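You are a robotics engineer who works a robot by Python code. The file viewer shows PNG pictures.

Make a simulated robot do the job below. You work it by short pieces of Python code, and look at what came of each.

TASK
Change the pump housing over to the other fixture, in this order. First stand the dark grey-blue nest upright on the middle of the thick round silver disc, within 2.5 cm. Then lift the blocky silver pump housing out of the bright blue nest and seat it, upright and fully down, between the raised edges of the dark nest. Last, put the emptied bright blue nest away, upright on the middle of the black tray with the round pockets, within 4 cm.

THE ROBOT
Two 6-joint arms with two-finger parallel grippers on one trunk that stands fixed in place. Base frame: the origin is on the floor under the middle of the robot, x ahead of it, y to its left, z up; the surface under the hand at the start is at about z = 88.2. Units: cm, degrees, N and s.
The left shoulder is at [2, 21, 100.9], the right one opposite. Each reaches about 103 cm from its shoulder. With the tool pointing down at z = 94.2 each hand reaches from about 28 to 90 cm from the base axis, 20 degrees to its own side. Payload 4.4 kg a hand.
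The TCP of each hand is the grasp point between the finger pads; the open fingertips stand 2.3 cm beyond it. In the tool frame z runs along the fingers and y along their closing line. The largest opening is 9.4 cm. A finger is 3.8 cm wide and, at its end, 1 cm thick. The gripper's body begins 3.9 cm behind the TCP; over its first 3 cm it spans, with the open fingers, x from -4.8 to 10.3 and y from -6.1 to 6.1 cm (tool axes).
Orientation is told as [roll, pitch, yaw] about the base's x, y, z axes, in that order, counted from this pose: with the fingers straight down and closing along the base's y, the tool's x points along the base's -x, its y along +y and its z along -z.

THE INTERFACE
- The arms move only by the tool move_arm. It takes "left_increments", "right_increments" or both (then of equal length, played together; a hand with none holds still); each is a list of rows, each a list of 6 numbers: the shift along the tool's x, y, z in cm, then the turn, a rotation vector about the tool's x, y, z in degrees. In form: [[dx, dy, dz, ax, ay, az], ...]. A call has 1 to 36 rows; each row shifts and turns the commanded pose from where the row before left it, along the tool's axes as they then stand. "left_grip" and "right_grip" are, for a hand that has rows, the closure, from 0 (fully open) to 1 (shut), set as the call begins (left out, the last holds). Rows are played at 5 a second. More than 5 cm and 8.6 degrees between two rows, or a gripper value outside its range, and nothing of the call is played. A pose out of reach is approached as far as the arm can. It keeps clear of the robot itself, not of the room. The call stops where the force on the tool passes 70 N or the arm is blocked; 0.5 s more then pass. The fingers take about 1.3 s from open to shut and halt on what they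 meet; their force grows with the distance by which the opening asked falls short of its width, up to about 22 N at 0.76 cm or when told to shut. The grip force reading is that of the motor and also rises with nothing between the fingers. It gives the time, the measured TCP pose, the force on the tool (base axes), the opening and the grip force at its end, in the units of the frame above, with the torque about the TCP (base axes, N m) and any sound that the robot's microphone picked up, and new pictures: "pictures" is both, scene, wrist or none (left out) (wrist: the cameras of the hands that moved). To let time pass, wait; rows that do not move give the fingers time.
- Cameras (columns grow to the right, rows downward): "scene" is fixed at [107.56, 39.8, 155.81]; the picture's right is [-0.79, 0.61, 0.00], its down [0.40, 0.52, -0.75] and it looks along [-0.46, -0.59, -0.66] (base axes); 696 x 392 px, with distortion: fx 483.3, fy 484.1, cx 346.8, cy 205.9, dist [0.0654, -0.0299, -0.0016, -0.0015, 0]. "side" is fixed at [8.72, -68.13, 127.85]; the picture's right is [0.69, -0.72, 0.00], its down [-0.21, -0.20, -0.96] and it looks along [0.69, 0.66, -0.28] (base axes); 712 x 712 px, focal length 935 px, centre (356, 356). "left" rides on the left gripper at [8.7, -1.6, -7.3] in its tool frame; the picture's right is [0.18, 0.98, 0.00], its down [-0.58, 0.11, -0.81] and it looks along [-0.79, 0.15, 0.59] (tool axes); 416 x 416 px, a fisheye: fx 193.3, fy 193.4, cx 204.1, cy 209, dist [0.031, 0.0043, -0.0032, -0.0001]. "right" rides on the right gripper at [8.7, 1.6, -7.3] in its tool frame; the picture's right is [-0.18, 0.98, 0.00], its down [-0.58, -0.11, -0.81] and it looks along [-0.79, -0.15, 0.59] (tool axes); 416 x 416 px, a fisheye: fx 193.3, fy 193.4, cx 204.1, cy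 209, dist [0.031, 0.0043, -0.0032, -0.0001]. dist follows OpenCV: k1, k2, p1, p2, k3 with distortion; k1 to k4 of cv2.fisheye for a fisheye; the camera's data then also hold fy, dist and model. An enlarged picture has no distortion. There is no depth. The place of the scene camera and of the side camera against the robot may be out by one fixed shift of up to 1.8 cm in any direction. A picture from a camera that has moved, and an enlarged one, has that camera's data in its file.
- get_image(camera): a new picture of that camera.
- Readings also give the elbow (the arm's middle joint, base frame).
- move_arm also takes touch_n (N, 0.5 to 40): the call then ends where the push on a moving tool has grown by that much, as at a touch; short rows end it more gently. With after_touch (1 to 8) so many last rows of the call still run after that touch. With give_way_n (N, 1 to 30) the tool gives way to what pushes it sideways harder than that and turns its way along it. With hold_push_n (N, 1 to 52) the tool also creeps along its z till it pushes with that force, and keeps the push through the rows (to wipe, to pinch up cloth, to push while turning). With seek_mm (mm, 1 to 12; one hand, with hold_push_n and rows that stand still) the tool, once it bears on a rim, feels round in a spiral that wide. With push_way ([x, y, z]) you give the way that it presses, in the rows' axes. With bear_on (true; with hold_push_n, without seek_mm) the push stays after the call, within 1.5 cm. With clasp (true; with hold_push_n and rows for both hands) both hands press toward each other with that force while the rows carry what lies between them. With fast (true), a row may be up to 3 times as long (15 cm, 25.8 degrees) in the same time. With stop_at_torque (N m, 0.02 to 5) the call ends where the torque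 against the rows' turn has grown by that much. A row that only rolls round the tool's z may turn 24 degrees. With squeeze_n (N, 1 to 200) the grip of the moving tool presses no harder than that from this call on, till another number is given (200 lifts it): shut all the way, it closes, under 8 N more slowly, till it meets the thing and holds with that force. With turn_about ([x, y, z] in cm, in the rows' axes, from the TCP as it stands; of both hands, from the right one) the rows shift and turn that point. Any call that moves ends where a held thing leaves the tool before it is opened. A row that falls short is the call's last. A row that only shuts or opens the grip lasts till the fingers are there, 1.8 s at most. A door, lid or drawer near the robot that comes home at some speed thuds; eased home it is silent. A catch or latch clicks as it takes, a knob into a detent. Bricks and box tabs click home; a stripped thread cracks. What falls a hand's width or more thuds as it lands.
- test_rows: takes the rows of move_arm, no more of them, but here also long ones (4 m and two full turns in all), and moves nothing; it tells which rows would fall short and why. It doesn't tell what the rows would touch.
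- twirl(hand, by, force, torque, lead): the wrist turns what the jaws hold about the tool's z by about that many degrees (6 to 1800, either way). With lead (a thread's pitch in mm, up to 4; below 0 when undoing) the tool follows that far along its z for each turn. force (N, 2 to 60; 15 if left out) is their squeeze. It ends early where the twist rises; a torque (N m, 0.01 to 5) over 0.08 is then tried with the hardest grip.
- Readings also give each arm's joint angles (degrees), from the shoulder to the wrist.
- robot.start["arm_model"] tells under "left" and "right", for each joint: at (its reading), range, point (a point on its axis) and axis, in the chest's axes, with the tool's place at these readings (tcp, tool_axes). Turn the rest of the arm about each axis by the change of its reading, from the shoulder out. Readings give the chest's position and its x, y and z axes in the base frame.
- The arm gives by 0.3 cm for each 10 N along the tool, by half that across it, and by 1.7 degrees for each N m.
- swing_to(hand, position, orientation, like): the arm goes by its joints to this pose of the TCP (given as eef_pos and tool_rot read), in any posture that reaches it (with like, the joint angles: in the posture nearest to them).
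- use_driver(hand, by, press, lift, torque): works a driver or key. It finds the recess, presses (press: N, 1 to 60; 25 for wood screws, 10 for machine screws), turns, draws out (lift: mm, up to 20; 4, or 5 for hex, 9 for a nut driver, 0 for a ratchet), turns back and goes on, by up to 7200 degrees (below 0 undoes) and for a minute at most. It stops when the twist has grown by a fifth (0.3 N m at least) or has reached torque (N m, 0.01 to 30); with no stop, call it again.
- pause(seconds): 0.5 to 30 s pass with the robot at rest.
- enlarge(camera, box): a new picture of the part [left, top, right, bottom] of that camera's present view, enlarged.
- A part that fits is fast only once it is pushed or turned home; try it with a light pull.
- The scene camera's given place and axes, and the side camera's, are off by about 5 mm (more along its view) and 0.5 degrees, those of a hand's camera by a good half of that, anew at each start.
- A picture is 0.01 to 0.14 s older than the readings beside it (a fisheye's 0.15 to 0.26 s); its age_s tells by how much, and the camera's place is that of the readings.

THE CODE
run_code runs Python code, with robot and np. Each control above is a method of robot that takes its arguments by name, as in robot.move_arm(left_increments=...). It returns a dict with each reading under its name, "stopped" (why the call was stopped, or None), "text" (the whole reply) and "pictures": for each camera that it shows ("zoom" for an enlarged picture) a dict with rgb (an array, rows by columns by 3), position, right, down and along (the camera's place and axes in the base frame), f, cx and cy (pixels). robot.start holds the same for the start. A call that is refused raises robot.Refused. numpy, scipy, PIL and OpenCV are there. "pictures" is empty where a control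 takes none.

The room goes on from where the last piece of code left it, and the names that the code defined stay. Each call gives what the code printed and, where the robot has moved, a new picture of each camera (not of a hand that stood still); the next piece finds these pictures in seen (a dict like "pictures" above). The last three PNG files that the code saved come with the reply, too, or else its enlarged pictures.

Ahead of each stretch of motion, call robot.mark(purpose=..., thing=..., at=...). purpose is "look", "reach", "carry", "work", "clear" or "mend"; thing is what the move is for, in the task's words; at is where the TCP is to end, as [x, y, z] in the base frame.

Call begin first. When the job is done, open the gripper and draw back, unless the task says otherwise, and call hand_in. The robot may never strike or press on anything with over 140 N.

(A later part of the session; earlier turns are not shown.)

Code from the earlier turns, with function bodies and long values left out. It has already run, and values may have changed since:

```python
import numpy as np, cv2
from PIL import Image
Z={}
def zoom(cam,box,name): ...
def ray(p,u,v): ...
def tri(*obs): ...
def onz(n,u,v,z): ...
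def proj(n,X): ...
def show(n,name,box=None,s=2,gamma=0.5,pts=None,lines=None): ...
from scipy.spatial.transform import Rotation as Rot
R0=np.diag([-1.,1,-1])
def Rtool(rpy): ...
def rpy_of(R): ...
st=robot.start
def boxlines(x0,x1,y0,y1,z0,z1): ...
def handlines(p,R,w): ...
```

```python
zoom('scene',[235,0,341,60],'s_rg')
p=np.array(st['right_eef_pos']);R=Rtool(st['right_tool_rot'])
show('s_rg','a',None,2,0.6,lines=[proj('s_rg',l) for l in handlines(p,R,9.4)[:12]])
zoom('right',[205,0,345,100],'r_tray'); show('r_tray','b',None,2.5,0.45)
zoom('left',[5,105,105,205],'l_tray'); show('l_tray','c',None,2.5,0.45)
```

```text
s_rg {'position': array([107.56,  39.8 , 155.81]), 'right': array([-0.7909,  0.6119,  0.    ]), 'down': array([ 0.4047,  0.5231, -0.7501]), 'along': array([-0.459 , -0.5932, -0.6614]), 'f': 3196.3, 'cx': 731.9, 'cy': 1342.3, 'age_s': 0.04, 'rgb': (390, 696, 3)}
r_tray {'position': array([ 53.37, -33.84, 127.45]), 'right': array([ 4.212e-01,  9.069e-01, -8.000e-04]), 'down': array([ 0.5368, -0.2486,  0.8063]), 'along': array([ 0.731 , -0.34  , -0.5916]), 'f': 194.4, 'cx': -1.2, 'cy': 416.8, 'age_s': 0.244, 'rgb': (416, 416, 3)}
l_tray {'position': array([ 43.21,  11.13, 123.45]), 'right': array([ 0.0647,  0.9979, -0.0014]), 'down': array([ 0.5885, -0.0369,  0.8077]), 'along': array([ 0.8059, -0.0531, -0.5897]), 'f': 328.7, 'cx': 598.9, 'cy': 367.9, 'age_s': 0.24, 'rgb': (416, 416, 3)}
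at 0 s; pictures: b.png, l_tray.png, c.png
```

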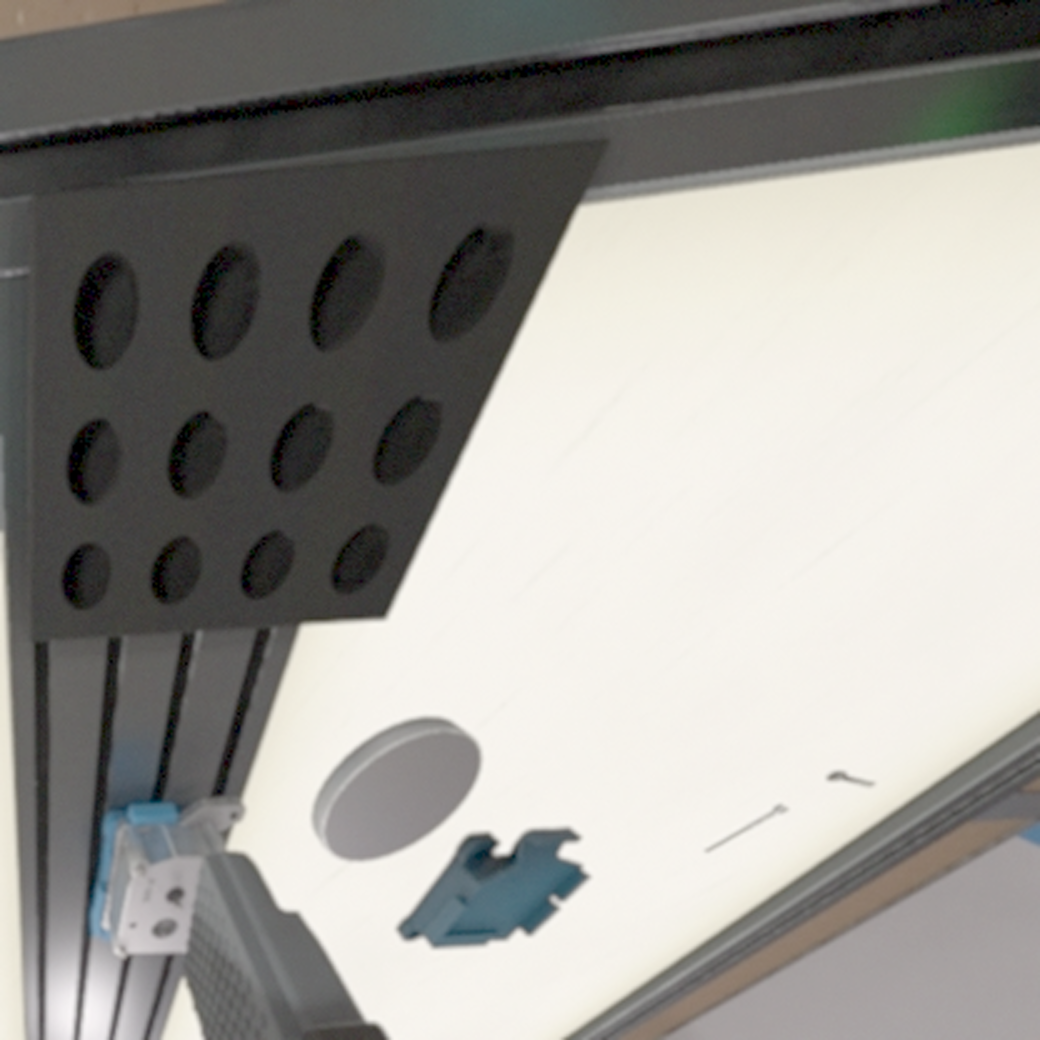

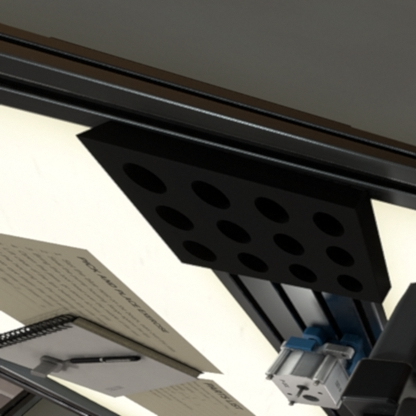

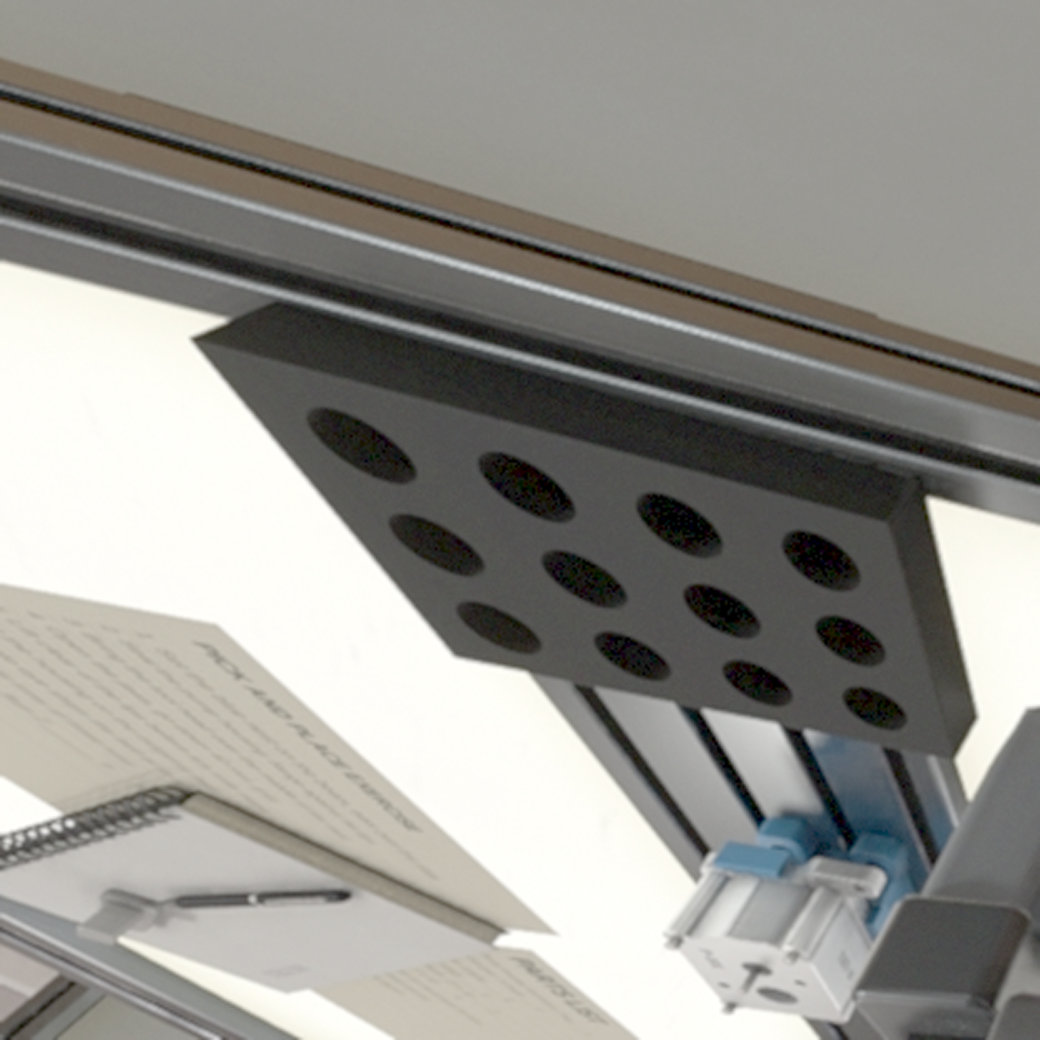

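```python
zoom('scene',[280,140,390,235],'s_tray2'); show('s_tray2','a',None,2,0.4)
show('s_house','b',[180,50,500,350],3.5,0.6)
show('d_tray','c',None,1.5,0.4)
```

```text
s_tray2 {'position': array([107.56,  39.8 , 155.81]), 'right': array([-0.7909,  0.6119,  0.    ]), 'down': array([ 0.4047,  0.5231, -0.7501]), 'along': array([-0.459 , -0.5932, -0.6614]), 'f': 1988.6, 'cx': 396.2, 'cy': 269.9, 'age_s': 0.04, 'rgb': (390, 696, 3)}
at 0 s; pictures: a.png, b.png, c.png
```

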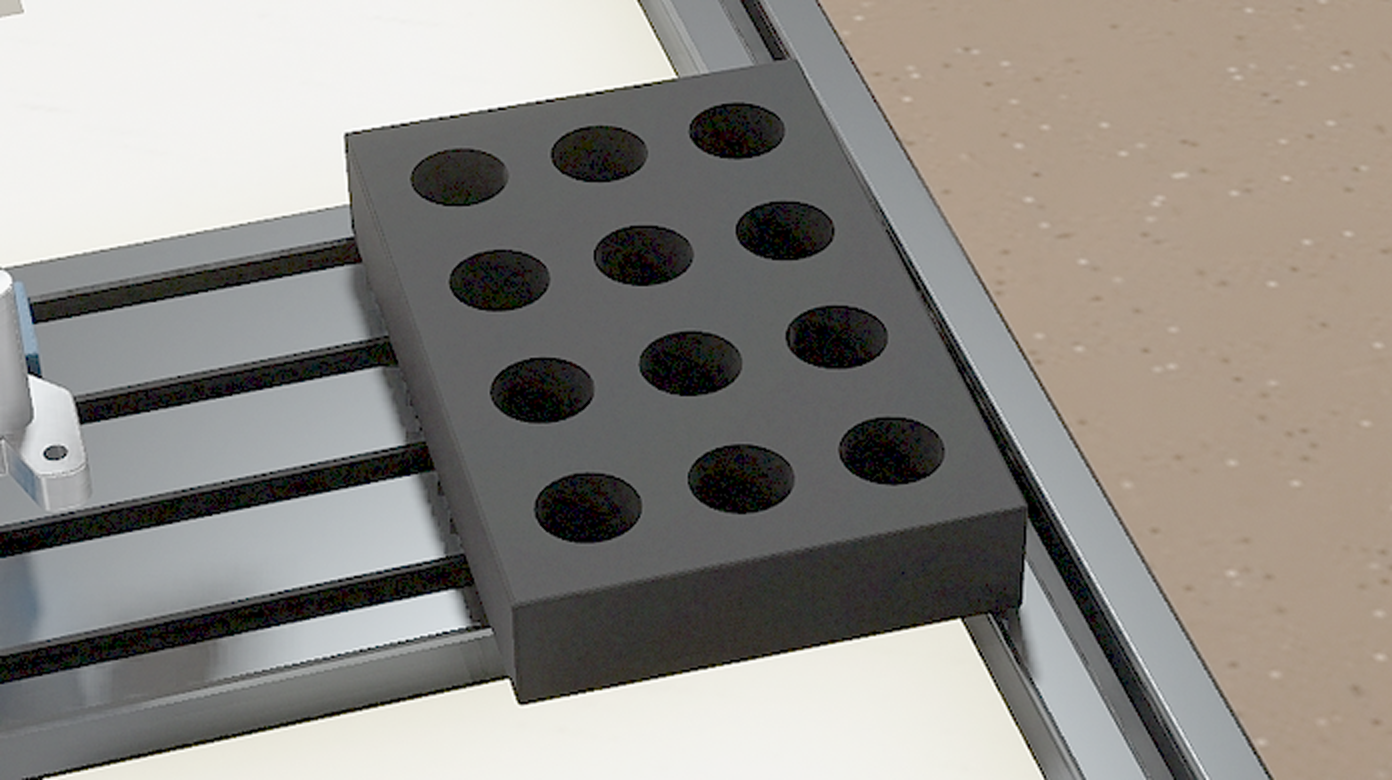

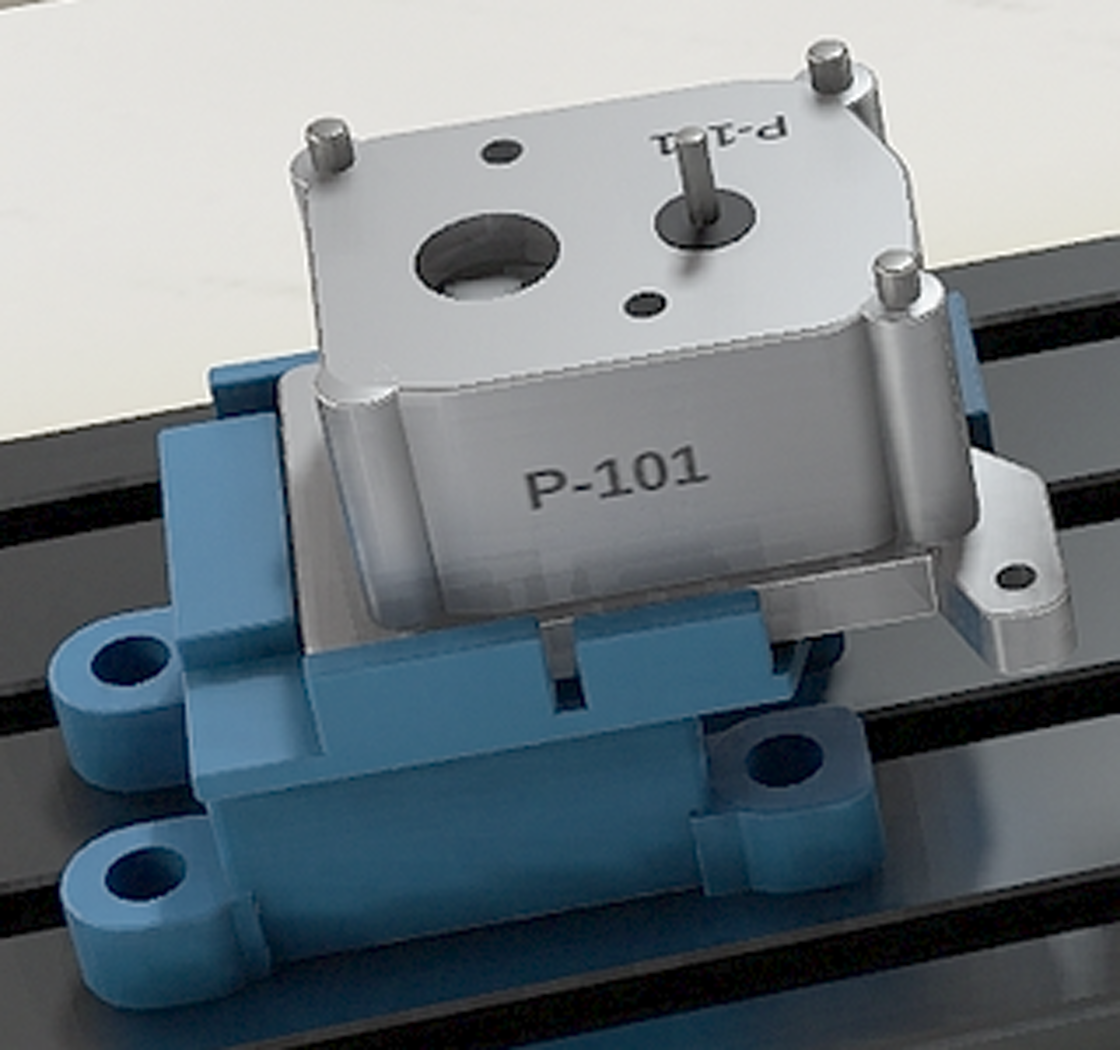

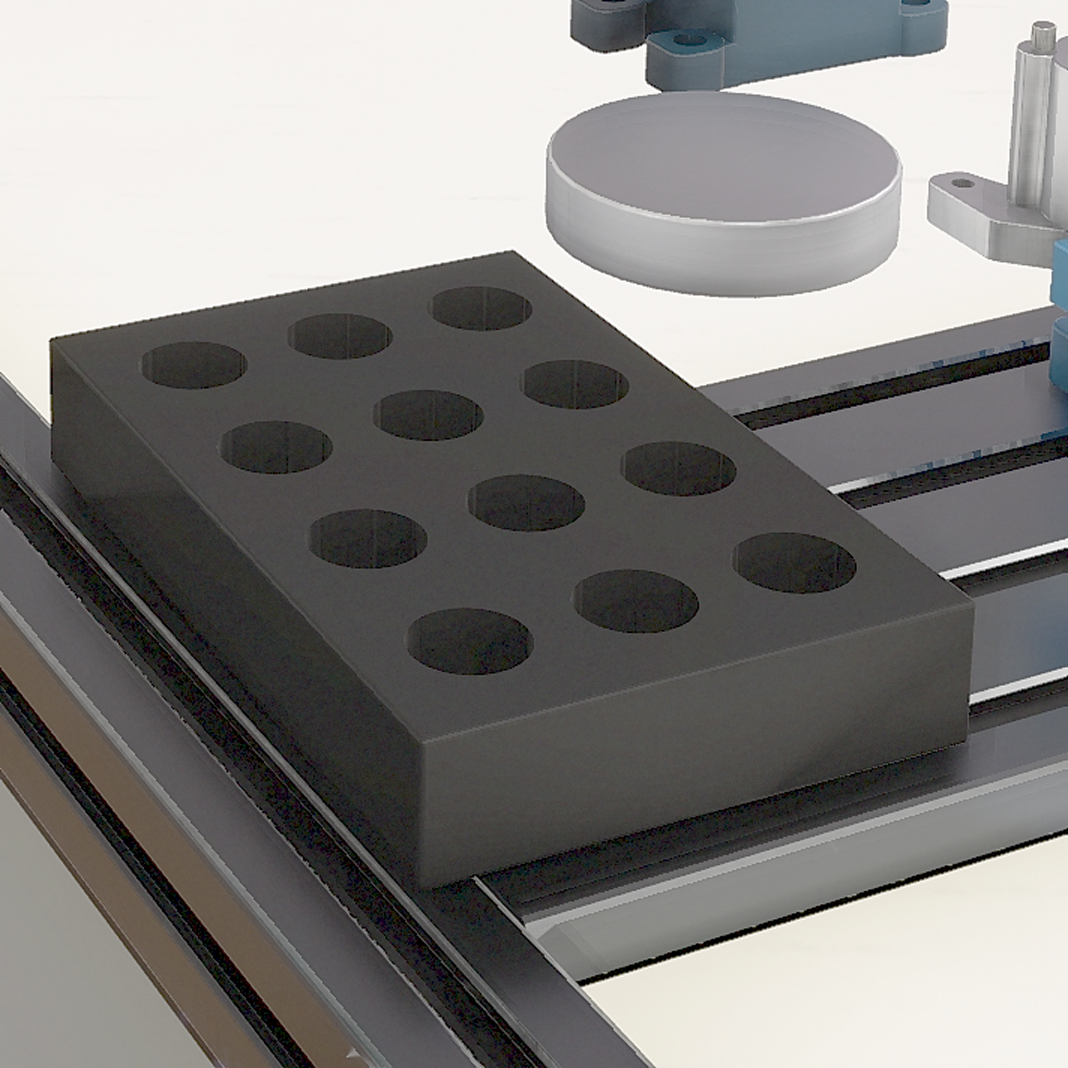

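```python
from scipy.optimize import least_squares
def D(n,u,v,s=1,b=(0,0)): return (n,b[0]+(u+.5)/s,b[1]+(v+.5)/s)
CAM={}
def camof(n):
    if n in CAM: return CAM[n]
    return {'s':'scene','d':'side','r':'right','l':'left'}[n[0]] if n[1]=='_' else n[:-1]
POSE={}  # hand pose per picture
for n in Z:
    c=camof(n)
    if c in('left','right'): POSE[n]=(np.array(st[c+'_eef_pos']),Rtool(st[c+'_tool_rot']))
def corr(n,P):
    p=dict(Z[n]);c=camof(n);t,w=P[c][:3],P[c][3:]
    if c in('left','right'):
        R=POSE[n][1];t=R@t;w=R@w
    else: t=t+P['shift']
    M=Rot.from_rotvec(np.radians(w)).as_matrix()
    p['position']=np.array(p['position'])+t
    for k in('right','down','along'): p[k]=M@p[k]
    return p
known=[]
def tp(h,q,r=st): return np.array(r[h+'_eef_pos'])+Rtool(r[h+'_tool_rot'])@np.array(q,float)
for q,uv in [((1.9,4.7,2.3),(386,827)),((-1.9,4.7,2.3),(541,807)),((1.9,-4.7,2.3),(797,900)),((-1.9,-5.7,2.3),(1003,889))]: known.append((tp('right',q),D('d_rg',*uv,1.5)))
for q,uv in [((1.9,4.7,2.3),(210,893)),((1.9,-5.7,2.3),(372,976)),((-1.9,-5.7,2.3),(607,953))]: known.append((tp('left',q),D('d_lg',*uv,1.5)))
for q,uv in [((-1.9,5.7,2.3),(659,728)),((1.9,5.7,2.3),(753,700)),((-1.9,4.7,2.3),(638,712)),((-1.9,-4.7,2.3),(455,553)),((-1.9,-5.7,2.3),(438,539))]: known.append((tp('left',q),D('s_lg',*uv,2)))
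F={}
S=lambda u,v:D('s_tray2',u,v,2); T=lambda u,v:D('d_tray',u,v,1.5); Rr=lambda u,v:D('r_tray',u,v,2.5); L=lambda u,v:D('l_tray',u,v,2.5)
F['t1']=[S(345,133),T(974,599),Rr(34,641),L(455,656)]
F['t2']=[S(795,59),T(423,742),Rr(35,195),L(192,340)]
F['t3']=[S(1027,506),T(50,339),Rr(610,138),L(889,520)]
F['t4']=[S(513,604),T(514,250),Rr(386,617),L(954,758)]
F['p1']=[S(459,177),T(794,562),Rr(87,576),L(499,627)]
F['p2']=[S(737,130),T(469,641),Rr(106,312),L(362,446)]
F['p3']=[S(891,451),T(193,365),Rr(472,284),L(821,561)]
F['p4']=[S(588,508),T(480,308),Rr(361,559),L(875,709)]
H=lambda u,v:D('s_house',u,v,3.5,(180,50))
F['pinA']=[H(327,128),D('d_house',611,119),D('r_house',120,371)]
F['pinB']=[H(828,51),D('d_house',333,169),D('r_house',149,240),L(674,942)]
F['pinC']=[H(896,262),D('d_house',158,90)]
F['shaft']=[H(690,135),D('d_house',330,69),D('r_house',212,296)]
F['bighole']=[H(487,256),D('d_house',441,116),D('r_house',187,329),L(777,996)]
F['smallhole']=[H(502,151),D('d_house',506,156),D('r_house',136,324),L(724,986)]
F['earhole']=[H(1015,576),D('d_house',64,275),D('r_house',300,146)]
A=lambda u,v:D('s_dark',u,v,3,(160,70)); B=lambda u,v:D('d_dark',u,v,2,(30,160))
F['dk_hole1']=[A(137,463),B(1078,493)]
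F['dk_tail_a']=[A(1001,47),B(186,340),D('l_dark',162,182)]
F['dk_tail_b']=[A(1033,210),B(51,267),D('l_dark',219,189)]
F['dk_lipm_n']=[A(545,89),B(719,311)]
F['dk_lipm_f']=[A(214,171),B(1046,256)]
F['dk_lipp_f']=[A(329,626),B(587,50)]
F['dk_lipp_n']=[A(811,508),B(156,132)]
F['dk_corner']=[A(665,152),B(569,382)]
F['dk_corner2']=[A(208,727),B(702,141)]
F['dk_blk']=[A(321,512),B(704,160)]
F['dk_blk2']=[A(191,548),B(813,144)]
def bundle(F,known,verbose=True):
    names=list(F);cams=['scene','side','right','left']
    X0=np.array([tri(*F[k])[0] for k in names])
    def unpack(x):
        P={'shift':x[:3]}
        for i,c in enumerate(cams): P[c]=x[3+6*i:9+6*i]
        return P,x[27:].reshape(-1,3)
    def err(p,X,u,v):
        o,d=ray(p,u,v); e=X-o; return e-d*(e@d)
    def res(x):
        P,X=unpack(x);C={};r=[P['shift']/1.0]
        for c in cams: r.append(P[c]/(np.array([.35]*3+[.3]*3) if c in('scene','side') else np.array([.18]*3+[.18]*3)))
        def g(n):
            if n not in C: C[n]=corr(n,P)
            return C[n]
        for Xk,(n,u,v) in known: r.append(err(g(n),Xk,u,v)/0.1)
        for k,Xk in zip(names,X):
            for n,u,v in F[k]: r.append(err(g(n),Xk,u,v)/(0.05 if camof(n) in('scene','side') else 0.08))
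        return np.concatenate(r)
    s=least_squares(res,np.r_[np.zeros(27),X0.ravel()],loss='soft_l1')
    P,X=unpack(s.x)
    if verbose:
        for k in P: print(k,P[k].round(2))
        for k,Xk in zip(names,X): print(k,Xk.round(2),[round(float(np.linalg.norm(err(corr(n,P),Xk,u,v))),2) for n,u,v in F[k]])
        print([round(float(np.linalg.norm(err(corr(n,P),Xk,u,v))),2) for Xk,(n,u,v) in known])
    return P,dict(zip(names,X))
P,X=bundle(F,known)
```

```text
shift [-0.37  0.14 -0.41]
scene [-0.2  -0.54  0.05  0.19  0.23 -0.6 ]
side [ 0.14  0.67 -0.1  -0.    0.26  0.18]
right [-0.1  -0.25 -0.05  0.13 -0.08 -0.25]
left [-0.09 -0.37  0.07 -0.01 -0.03  0.32]
t1 [ 62.17 -36.04  93.14] [0.01, 0.02, 0.12, 0.08]
t2 [ 50.49 -31.39  93.12] [0.01, 0.02, 0.02, 0.04]
t3 [ 57.7  -13.31  93.07] [0.02, 0.01, 0.03, 0.08]
t4 [ 69.38 -18.06  93.07] [0.03, 0.04, 0.09, 0.05]
p1 [ 60.88 -32.53  93.15] [0.01, 0.01, 0.06, 0.04]
p2 [ 53.81 -29.7   93.16] [0.01, 0.01, 0.03, 0.04]
p3 [ 59.01 -16.86  93.14] [0.01, 0.02, 0.05, 0.04]
p4 [ 66.06 -19.69  93.14] [0.01, 0.01, 0.03, 0.05]
pinA [ 81.17 -36.24  99.98] [0.01, 0.0, 0.04]
pinB [ 74.68 -33.56  99.94] [0.01, 0.05, 0.05, 0.25]
pinC [ 76.41 -28.62  99.97] [0.01, 0.01]
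shaft [ 77.7  -31.78 100.87] [0.0, 0.01, 0.01]
bighole [ 80.49 -32.92  99.39] [0.01, 0.01, 0.03, 0.05]
smallhole [ 79.21 -34.99  99.41] [0.01, 0.02, 0.01, 0.07]
earhole [ 76.18 -26.83  95.39] [0.0, 0.02, 0.04]
dk_hole1 [101.28  -9.46  89.59] [0.01, 0.01]
dk_tail_a [89.23 -5.34 93.53] [0.0, 0.02, 0.05]
dk_tail_b [90.25 -2.62 93.53] [0.06, 0.04, 0.04]
dk_lipm_n [94.59 -8.8  93.35] [0.01, 0.01]
dk_lipm_f [ 98.84 -10.38  93.35] [0.0, 0.0]
dk_lipp_f [100.7   -2.55  93.82] [0.0, 0.0]
dk_lipp_n [94.97 -0.39 93.61] [0.0, 0.0]
dk_corner [93.58 -7.48 92.44] [0.0, 0.0]
dk_corner2 [102.4   -3.13  92.39] [0.01, 0.01]
dk_blk [100.    -4.75  93.02] [0.05, 0.05]
dk_blk2 [101.55  -5.3   93.  ] [0.02, 0.02]
[0.06, 0.05, 0.11, 0.02, 0.04, 0.01, 0.04, 0.06, 0.04, 0.08, 0.02, 0.04]
at 0 s; pictures: none, as the robot has not moved
```

```python
def cc(o): return (corr(o[0],P),o[1],o[2])
def tr(*obs): return tri(*[cc(o) for o in obs])
def oz(o,z): return onz(*cc(o),z)
def loc(X,o,yaw):
    c,s=np.cos(np.radians(yaw)),np.sin(np.radians(yaw));d=np.array(X)-np.array([o[0],o[1],0])
    return np.array([c*d[0]+s*d[1],-s*d[0]+c*d[1],d[2]]).round(2)
def glo(q,o,yaw):
    c,s=np.cos(np.radians(yaw)),np.sin(np.radians(yaw));q=np.array(q,float)
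    return np.stack([o[0]+c*q[...,0]-s*q[...,1],o[1]+s*q[...,0]+c*q[...,1],q[...,2]+(o[2] if len(o)>2 else 0)],-1)
od=(96,-5);yd=-20.7
for k in X:
    if k.startswith('dk'): print(k,loc(X[k],od,yd))
print('holes',[loc(oz(o,89.59),od,yd) for o in (A(137,463),A(158,763),B(435,608),B(214,484),B(1078,493))])
print('ear ends',[loc(oz(o,89.59),od,yd) for o in (A(52,480),A(69,785),A(915,530),A(920,590),B(312,605),B(345,635))])
print('bottom',tr(A(296,830),B(0,0))[1], [loc(oz(o,88.2),od,yd) for o in (A(296,832),A(750,707),B(578,738),B(1015,656))])
print('floor',[loc(oz(o,92.42),od,yd) for o in (A(665,152),A(568,175),A(563,150),A(295,250),A(322,535),A(208,727),A(348,685),A(840,552),A(945,112),A(976,104),A(1005,262),B(220,425),B(178,233),B(604,170),B(702,207),B(569,382),B(671,366))])
print('lip +y top',[loc(oz(o,93.82),od,yd) for o in (A(326,592),A(329,626),A(575,560),A(572,526))],[loc(oz(o,93.61),od,yd) for o in (A(612,520),A(617,556),A(811,508),A(804,478))])
print('lip -y top',[loc(oz(o,93.35),od,yd) for o in (A(214,171),A(218,198),A(545,89),A(550,113))])
print('tail top',[loc(oz(o,93.53),od,yd) for o in (A(968,54),A(1001,47),A(1033,210),A(1001,217))])
print('blk top',[loc(oz(o,93.01),od,yd) for o in (A(163,251),A(287,219),A(321,512),A(191,548))])
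# disc fit
sc=corr('s_tray',P); 
print('disc', tr(D('s_tray',252.5,290),T(724,157)))
ob=(80,-33);yb=-21.7
print('blue holes')
for o in (H(130,660),H(146,872),H(784,760)): print(loc(oz(o,91.6),ob,yb))
print(tr(H(784,760),D('d_house',215,445)))
for nm,a,b in [('tail a',H(958,292),D('d_house',265,398)),('tail b',H(988,412),D('d_house',170,343)),('lipm far',H(210,370),D('d_house',712,345))]: 
    x=tr(a,b);print(nm,x,loc(x[0],ob,yb))
for k in('pinA','pinB','pinC','shaft','bighole','earhole'): print(k,loc(X[k],ob,yb))
zoom('side',[610,420,712,545],'d_blue');show('d_blue','a',None,1.5,0.6)
show('d_house','b',None,1.5,0.6)
zoom('scene',[215,240,305,310],'s_disc')
```

```text
dk_hole1 [ 6.52 -2.3  89.59]
dk_tail_a [-6.21 -2.71 93.53]
dk_tail_b [-6.22  0.19 93.53]
dk_lipm_n [ 3.000e-02 -4.050e+00  9.335e+01]
dk_lipm_f [ 4.56 -4.03 93.35]
dk_lipp_f [ 3.53  3.95 93.82]
dk_lipp_n [-2.6   3.95 93.61]
dk_corner [-1.39 -3.18 92.44]
dk_corner2 [ 5.33  4.01 92.39]
dk_blk [ 3.65  1.64 93.02]
dk_blk2 [ 5.3   1.68 93.  ]
holes [array([ 6.51, -2.3 , 89.59]), array([ 6.49,  2.51, 89.59]), array([-2.52, -2.31, 89.59]), array([-2.54,  2.5 , 89.59]), array([ 6.54, -2.29, 89.59])]
ear ends [array([ 7.65, -2.38, 89.59]), array([ 7.64,  2.48, 89.59]), array([-3.74,  2.03, 89.59]), array([-3.66,  2.98, 89.59]), array([-3.73, -1.6 , 89.59]), array([-3.93, -2.62, 89.59])]
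bottom [2.96, 2.96] [array([ 5.02,  3.21, 88.2 ]), array([-1.1 ,  3.19, 88.2 ]), array([-1.29, -3.51, 88.2 ]), array([ 4.84, -3.5 , 88.2 ])]
floor [array([-1.39, -3.19, 92.42]), array([-4.000e-02, -3.210e+00,  9.242e+01]), array([-2.000e-02, -3.660e+00,  9.242e+01]), array([ 3.72, -3.08, 92.42]), array([ 3.71,  1.61, 92.42]), array([ 5.33,  4.02, 92.42]), array([ 3.56,  3.95, 92.42]), array([-2.81,  3.93, 92.42]), array([-5.28, -2.69, 92.42]), array([-5.72, -2.69, 92.42]), array([-5.660e+00,  7.000e-02,  9.242e+01]), array([-5.72, -2.69, 92.42]), array([-2.47,  3.59, 92.42]), array([ 3.51,  3.47, 92.42]), array([ 3.74,  1.69, 92.42]), array([-1.36, -3.14, 92.42]), array([ 1.000e-02, -3.170e+00,  9.242e+01])]
lip +y top [array([ 3.53,  3.45, 93.82]), array([ 3.53,  3.95, 93.82]), array([ 0.42,  3.93, 93.82]), array([ 0.4 ,  3.42, 93.82])] [array([-9.000e-02,  3.340e+00,  9.361e+01]), array([-8.000e-02,  3.900e+00,  9.361e+01]), array([-2.59,  3.95, 93.61]), array([-2.57,  3.46, 93.61])]
lip -y top [array([ 4.57, -4.03, 93.35]), array([ 4.54, -3.55, 93.35]), array([ 3.000e-02, -4.050e+00,  9.335e+01]), array([ 1.000e-02, -3.620e+00,  9.335e+01])]
tail top [array([-5.75, -2.73, 93.53]), array([-6.21, -2.71, 93.53]), array([-6.17,  0.15, 93.53]), array([-5.74,  0.13, 93.53])]
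blk top [array([ 5.37, -3.15, 93.01]), array([ 3.7 , -3.18, 93.01]), array([ 3.61,  1.67, 93.01]), array([ 5.28,  1.7 , 93.01])]
disc (array([ 83.92, -14.14,  90.26]), [0.0, 0.0])
blue holes
[ 6.68 -2.02 91.6 ]
[ 6.73  2.75 91.6 ]
[-2.25  2.89 91.6 ]
(array([ 78.83, -29.42,  91.44]), [0.2, 0.2])
tail a (array([ 73.5 , -33.1 ,  95.34]), [0.02, 0.02]) [-6.   -2.5  95.34]
tail b (array([ 74.6 , -30.32,  95.35]), [0.01, 0.01]) [-6.01  0.49 95.35]
lipm far (array([ 82.9 , -38.24,  95.13]), [0.13, 0.13]) [ 4.63 -3.8  95.13]
pinA [ 2.29 -2.58 99.98]
pinB [-4.73 -2.49 99.94]
pinC [-4.96  2.74 99.97]
shaft [ -2.59   0.28 100.87]
bighole [ 0.43  0.25 99.39]
earhole [-5.83  4.32 95.39]
d_blue {'position': array([  8.72, -68.13, 127.85]), 'right': array([ 0.6896, -0.7242,  0.    ]), 'down': array([-0.2057, -0.1959, -0.9588]), 'along': array([ 0.6944,  0.6611, -0.2841]), 'f': 5324.8, 'cx': -1315.8, 'cy': -364.5, 'age_s': 0.031, 'rgb': (712, 712, 3)}
s_disc {'position': array([107.56,  39.8 , 155.81]), 'right': array([-0.7909,  0.6119,  0.    ]), 'down': array([ 0.4047,  0.5231, -0.7501]), 'along': array([-0.459 , -0.5932, -0.6614]), 'f': 2700.5, 'cx': 830.4, 'cy': -189.7, 'age_s': 0.04, 'rgb': (390, 696, 3)}
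at 0 s; pictures: a.png, b.png, s_disc.png
```

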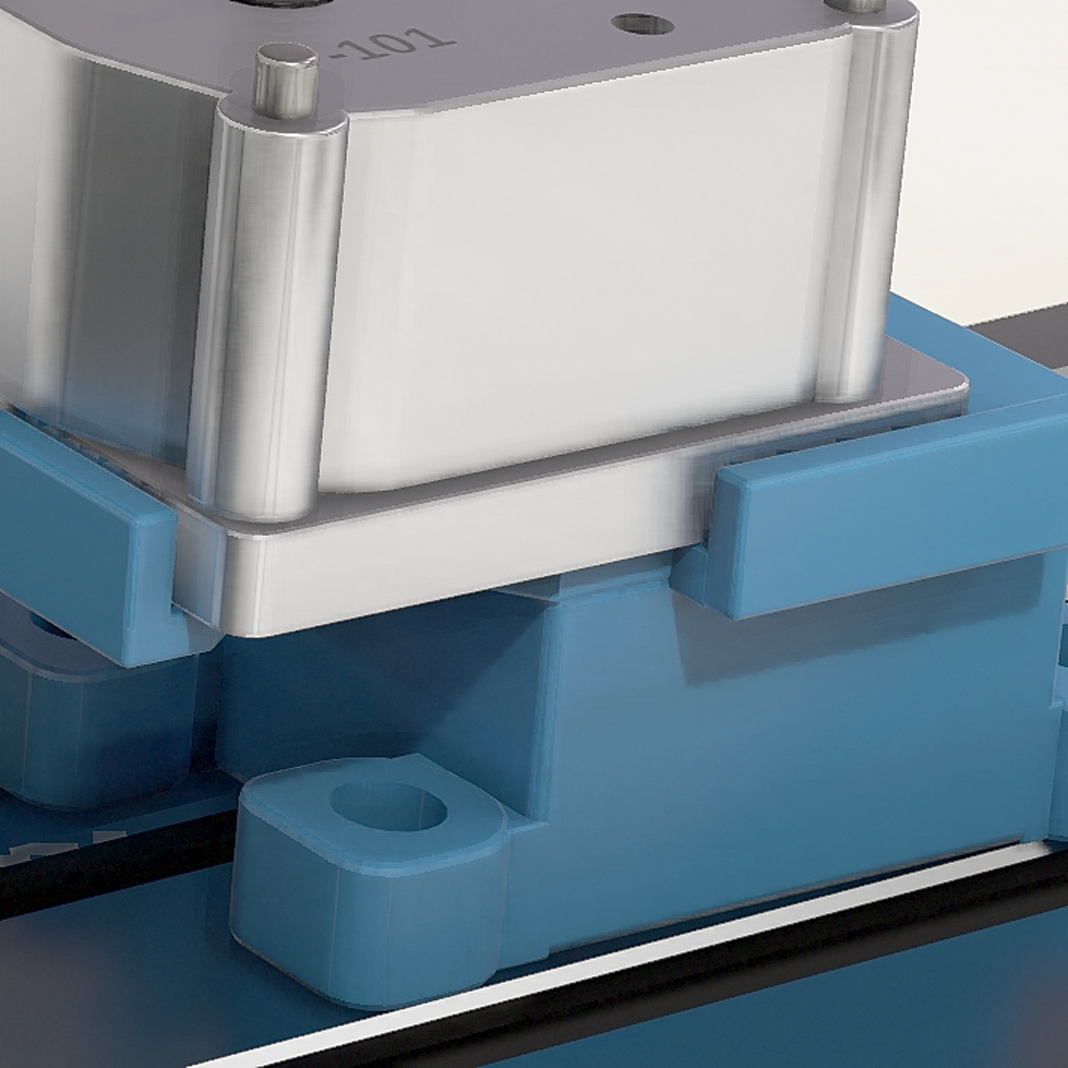

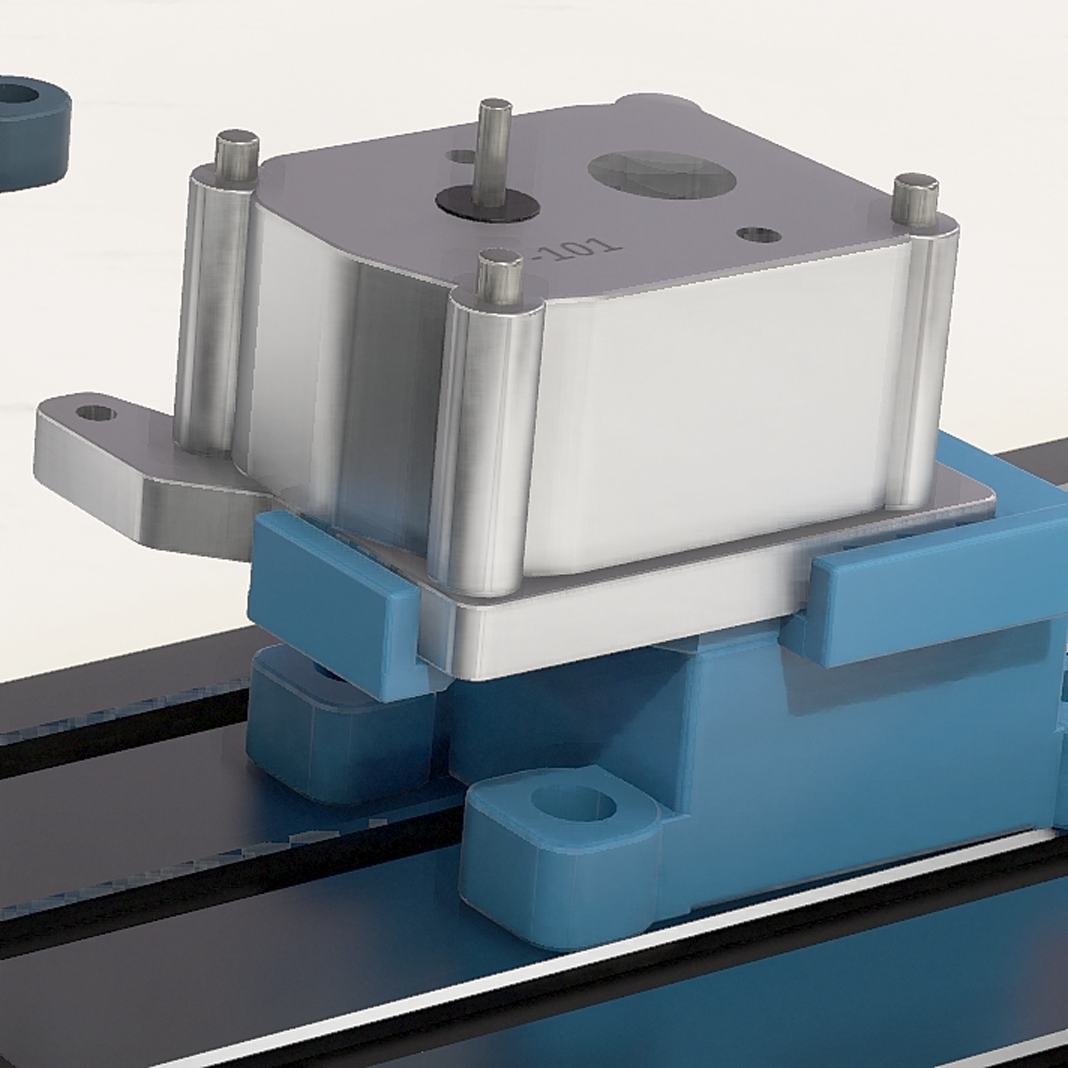

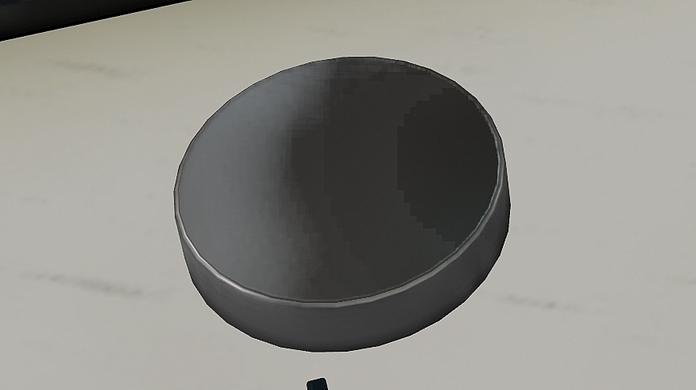

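```python
NP={'h1':(6.52,-2.3,1.4),'h2':(6.52,2.5,1.4),'h3':(-2.52,-2.3,1.4),'h4':(-2.52,2.5,1.4),
 'tail_a':(-6.21,-2.71,5.33),'tail_b':(-6.21,0.17,5.33),'lipm_n':(0.03,-4.04,5.15),'lipm_f':(4.56,-4.04,5.15),
 'lipp_f':(3.53,3.95,5.62),'lipp_n':(-2.6,3.95,5.41),'corner':(-1.39,-3.18,4.23),'corner2':(5.33,4.01,4.21),'blk':(3.66,1.66,4.81),'blk2':(5.3,1.68,4.81),'blk3':(5.35,-3.16,4.81)}
def circ(cx,cy,z,r,n=24): 
    a=np.linspace(0,2*np.pi,n+1);return np.stack([cx+r*np.cos(a),cy+r*np.sin(a),z+0*a],1)
def nestlines():
    L=boxlines(0.02,4.56,-4.04,-3.57,3.85,5.15)+boxlines(.4,3.53,3.45,3.95,4.22,5.62)+boxlines(-2.6,-.08,3.45,3.95,4.22,5.41)+boxlines(-6.21,-5.73,-2.71,.16,3.85,5.33)+boxlines(3.68,5.33,-3.17,1.67,4.22,4.81)
    for k in('h1','h2','h3','h4'): L.append(circ(*NP[k],0.53))
    return L
def fitpose(obs,M,x0,full=False):
    def res(x):
        r=[]
        for k,o in obs:
            q=np.array(M[k] if isinstance(k,str) else k,float)
            Xw=Rot.from_euler('xyz',[x[4],x[5],x[3]] if full else [0,0,x[3]],degrees=True).apply(q)+x[:3]
            oo,d=ray(*cc(o));e=Xw-oo;r.append(e-d*(e@d))
        return np.concatenate(r)
    s=least_squares(res,list(x0)+([0,0] if full else []),loss='soft_l1',f_scale=0.05)
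    print('fit',s.x.round(2),np.linalg.norm(res(s.x).reshape(-1,3),axis=1).round(2));return s.x
G=lambda u,v:D('d_house',u,v,1.5); E=lambda u,v:D('d_blue',u,v,1.5)
pb=fitpose([('h1',H(130,660)),('h2',H(146,872)),('h4',H(784,760)),('h3',E(389,807)),('tail_a',E(140,520)),('tail_a',H(958,292)),('tail_b',H(988,412)),('tail_b',G(256,517)),('lipm_n',E(745,482)),('lipm_f',H(210,370)),('corner2',H(195,779)),('blk2',H(179,640)),('blk3',H(160,431)),('lipp_f',H(306,673)),('lipp_n',H(761,610))],NP,[80,-33,90,-21.7])
pdk=fitpose([(k[3:] if k!='dk_hole1' else 'h1',o) for k in F if k.startswith('dk') for o in F[k]],NP,[96,-5,88.2,-20.7])
print('housing in blue frame')
for k in('pinA','pinB','pinC','shaft','bighole','smallhole','earhole'): print(k,loc(X[k],pb,pb[3])-[0,0,pb[2]])
zf=X['earhole'][2]
print('flange top',[loc(oz(o,zf),pb,pb[3]) for o in (E(175,510),E(228,531),E(268,534),E(700,440),E(945,394),E(969,382),E(888,337),H(277,385),H(295,367),H(302,640),H(932,553),H(765,582),H(1047,482),H(1066,590),H(995,612),H(945,570))])
print('flange bottom',[loc(oz(o,pb[2]+4.22),pb,pb[3]) for o in (E(172,603),E(222,633),E(262,637),E(700,545),H(935,611))])
zt=X['bighole'][2]
print('top',[loc(oz(o,zt),pb,pb[3]) for o in (G(590,298),G(900,243),H(440,390),H(830,331),H(400,133),H(740,82),H(312,280),H(910,200),G(320,244))])
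print('disc',[oz(D('s_disc',u,v),90.26) for u,v in((175,205),(503,150),(360,57),(320,305))])
for n,o,s in(('s_house','a',2),('d_house','b',1.5)):
    show(n,o,None,s,0.6,lines=[proj(corr(n,P),glo(l,pb[:3],pb[3]))-.5 for l in nestlines()])
```

```text
fit [ 80.27 -32.94  90.02 -22.61] [0.01 0.04 0.   0.03 0.02 0.01 0.06 0.05 0.01 0.04 0.   0.02 0.02 0.06
 0.02]
fit [ 96.    -5.    88.2  -20.71] [0.01 0.01 0.01 0.02 0.05 0.04 0.05 0.05 0.01 0.01 0.01 0.01 0.   0.
 0.01 0.01 0.01 0.01 0.01 0.02 0.04 0.06 0.02 0.01]
housing in blue frame
pinA [ 2.1        -2.7         9.95863934]
pinB [-4.92       -2.72        9.91863934]
pinC [-5.23        2.51        9.94863934]
shaft [-2.82        0.09       10.84863934]
bighole [0.2        0.1        9.36863934]
smallhole [-0.19       -2.3         9.38863934]
earhole [-6.12        4.07        5.36863934]
flange top [array([-5.78, -2.7 , 95.39]), array([-5.62, -3.29, 95.39]), array([-5.32, -3.5 , 95.39]), array([-2.000e-02, -3.440e+00,  9.539e+01]), array([ 2.98, -3.54, 95.39]), array([ 3.43, -3.41, 95.39]), array([ 3.5 , -2.19, 95.39]), array([ 3.61, -3.07, 95.39]), array([ 3.34, -3.43, 95.39]), array([ 3.6 ,  2.82, 95.39]), array([-5.06,  3.26, 95.39]), array([-2.72,  3.27, 95.39]), array([-6.84,  2.1 , 95.39]), array([-6.76,  4.56, 95.39]), array([-5.74,  4.77, 95.39]), array([-5.19,  3.67, 95.39])]
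flange bottom [array([-5.5 , -2.42, 94.24]), array([-5.49, -3.17, 94.24]), array([-5.2 , -3.4 , 94.24]), array([ 0.12, -3.45, 94.24]), array([-4.97,  3.14, 94.24])]
top [array([-3.83, -3.26, 99.39]), array([ 1.3 , -3.33, 99.39]), array([ 1.04,  2.97, 99.39]), array([-4.19,  3.07, 99.39]), array([ 1.16, -3.13, 99.39]), array([-3.63, -3.1 , 99.39]), array([2.570e+00, 3.000e-02, 9.939e+01]), array([-5.62,  0.37, 99.39]), array([-5.82, -0.19, 99.39])]
disc [array([ 88.6 , -16.3 ,  90.26]), array([ 79.29, -11.9 ,  90.26]), array([ 80.77, -18.22,  90.26]), array([ 87.02, -10.1 ,  90.26])]
at 0 s; pictures: a.png, b.png
```

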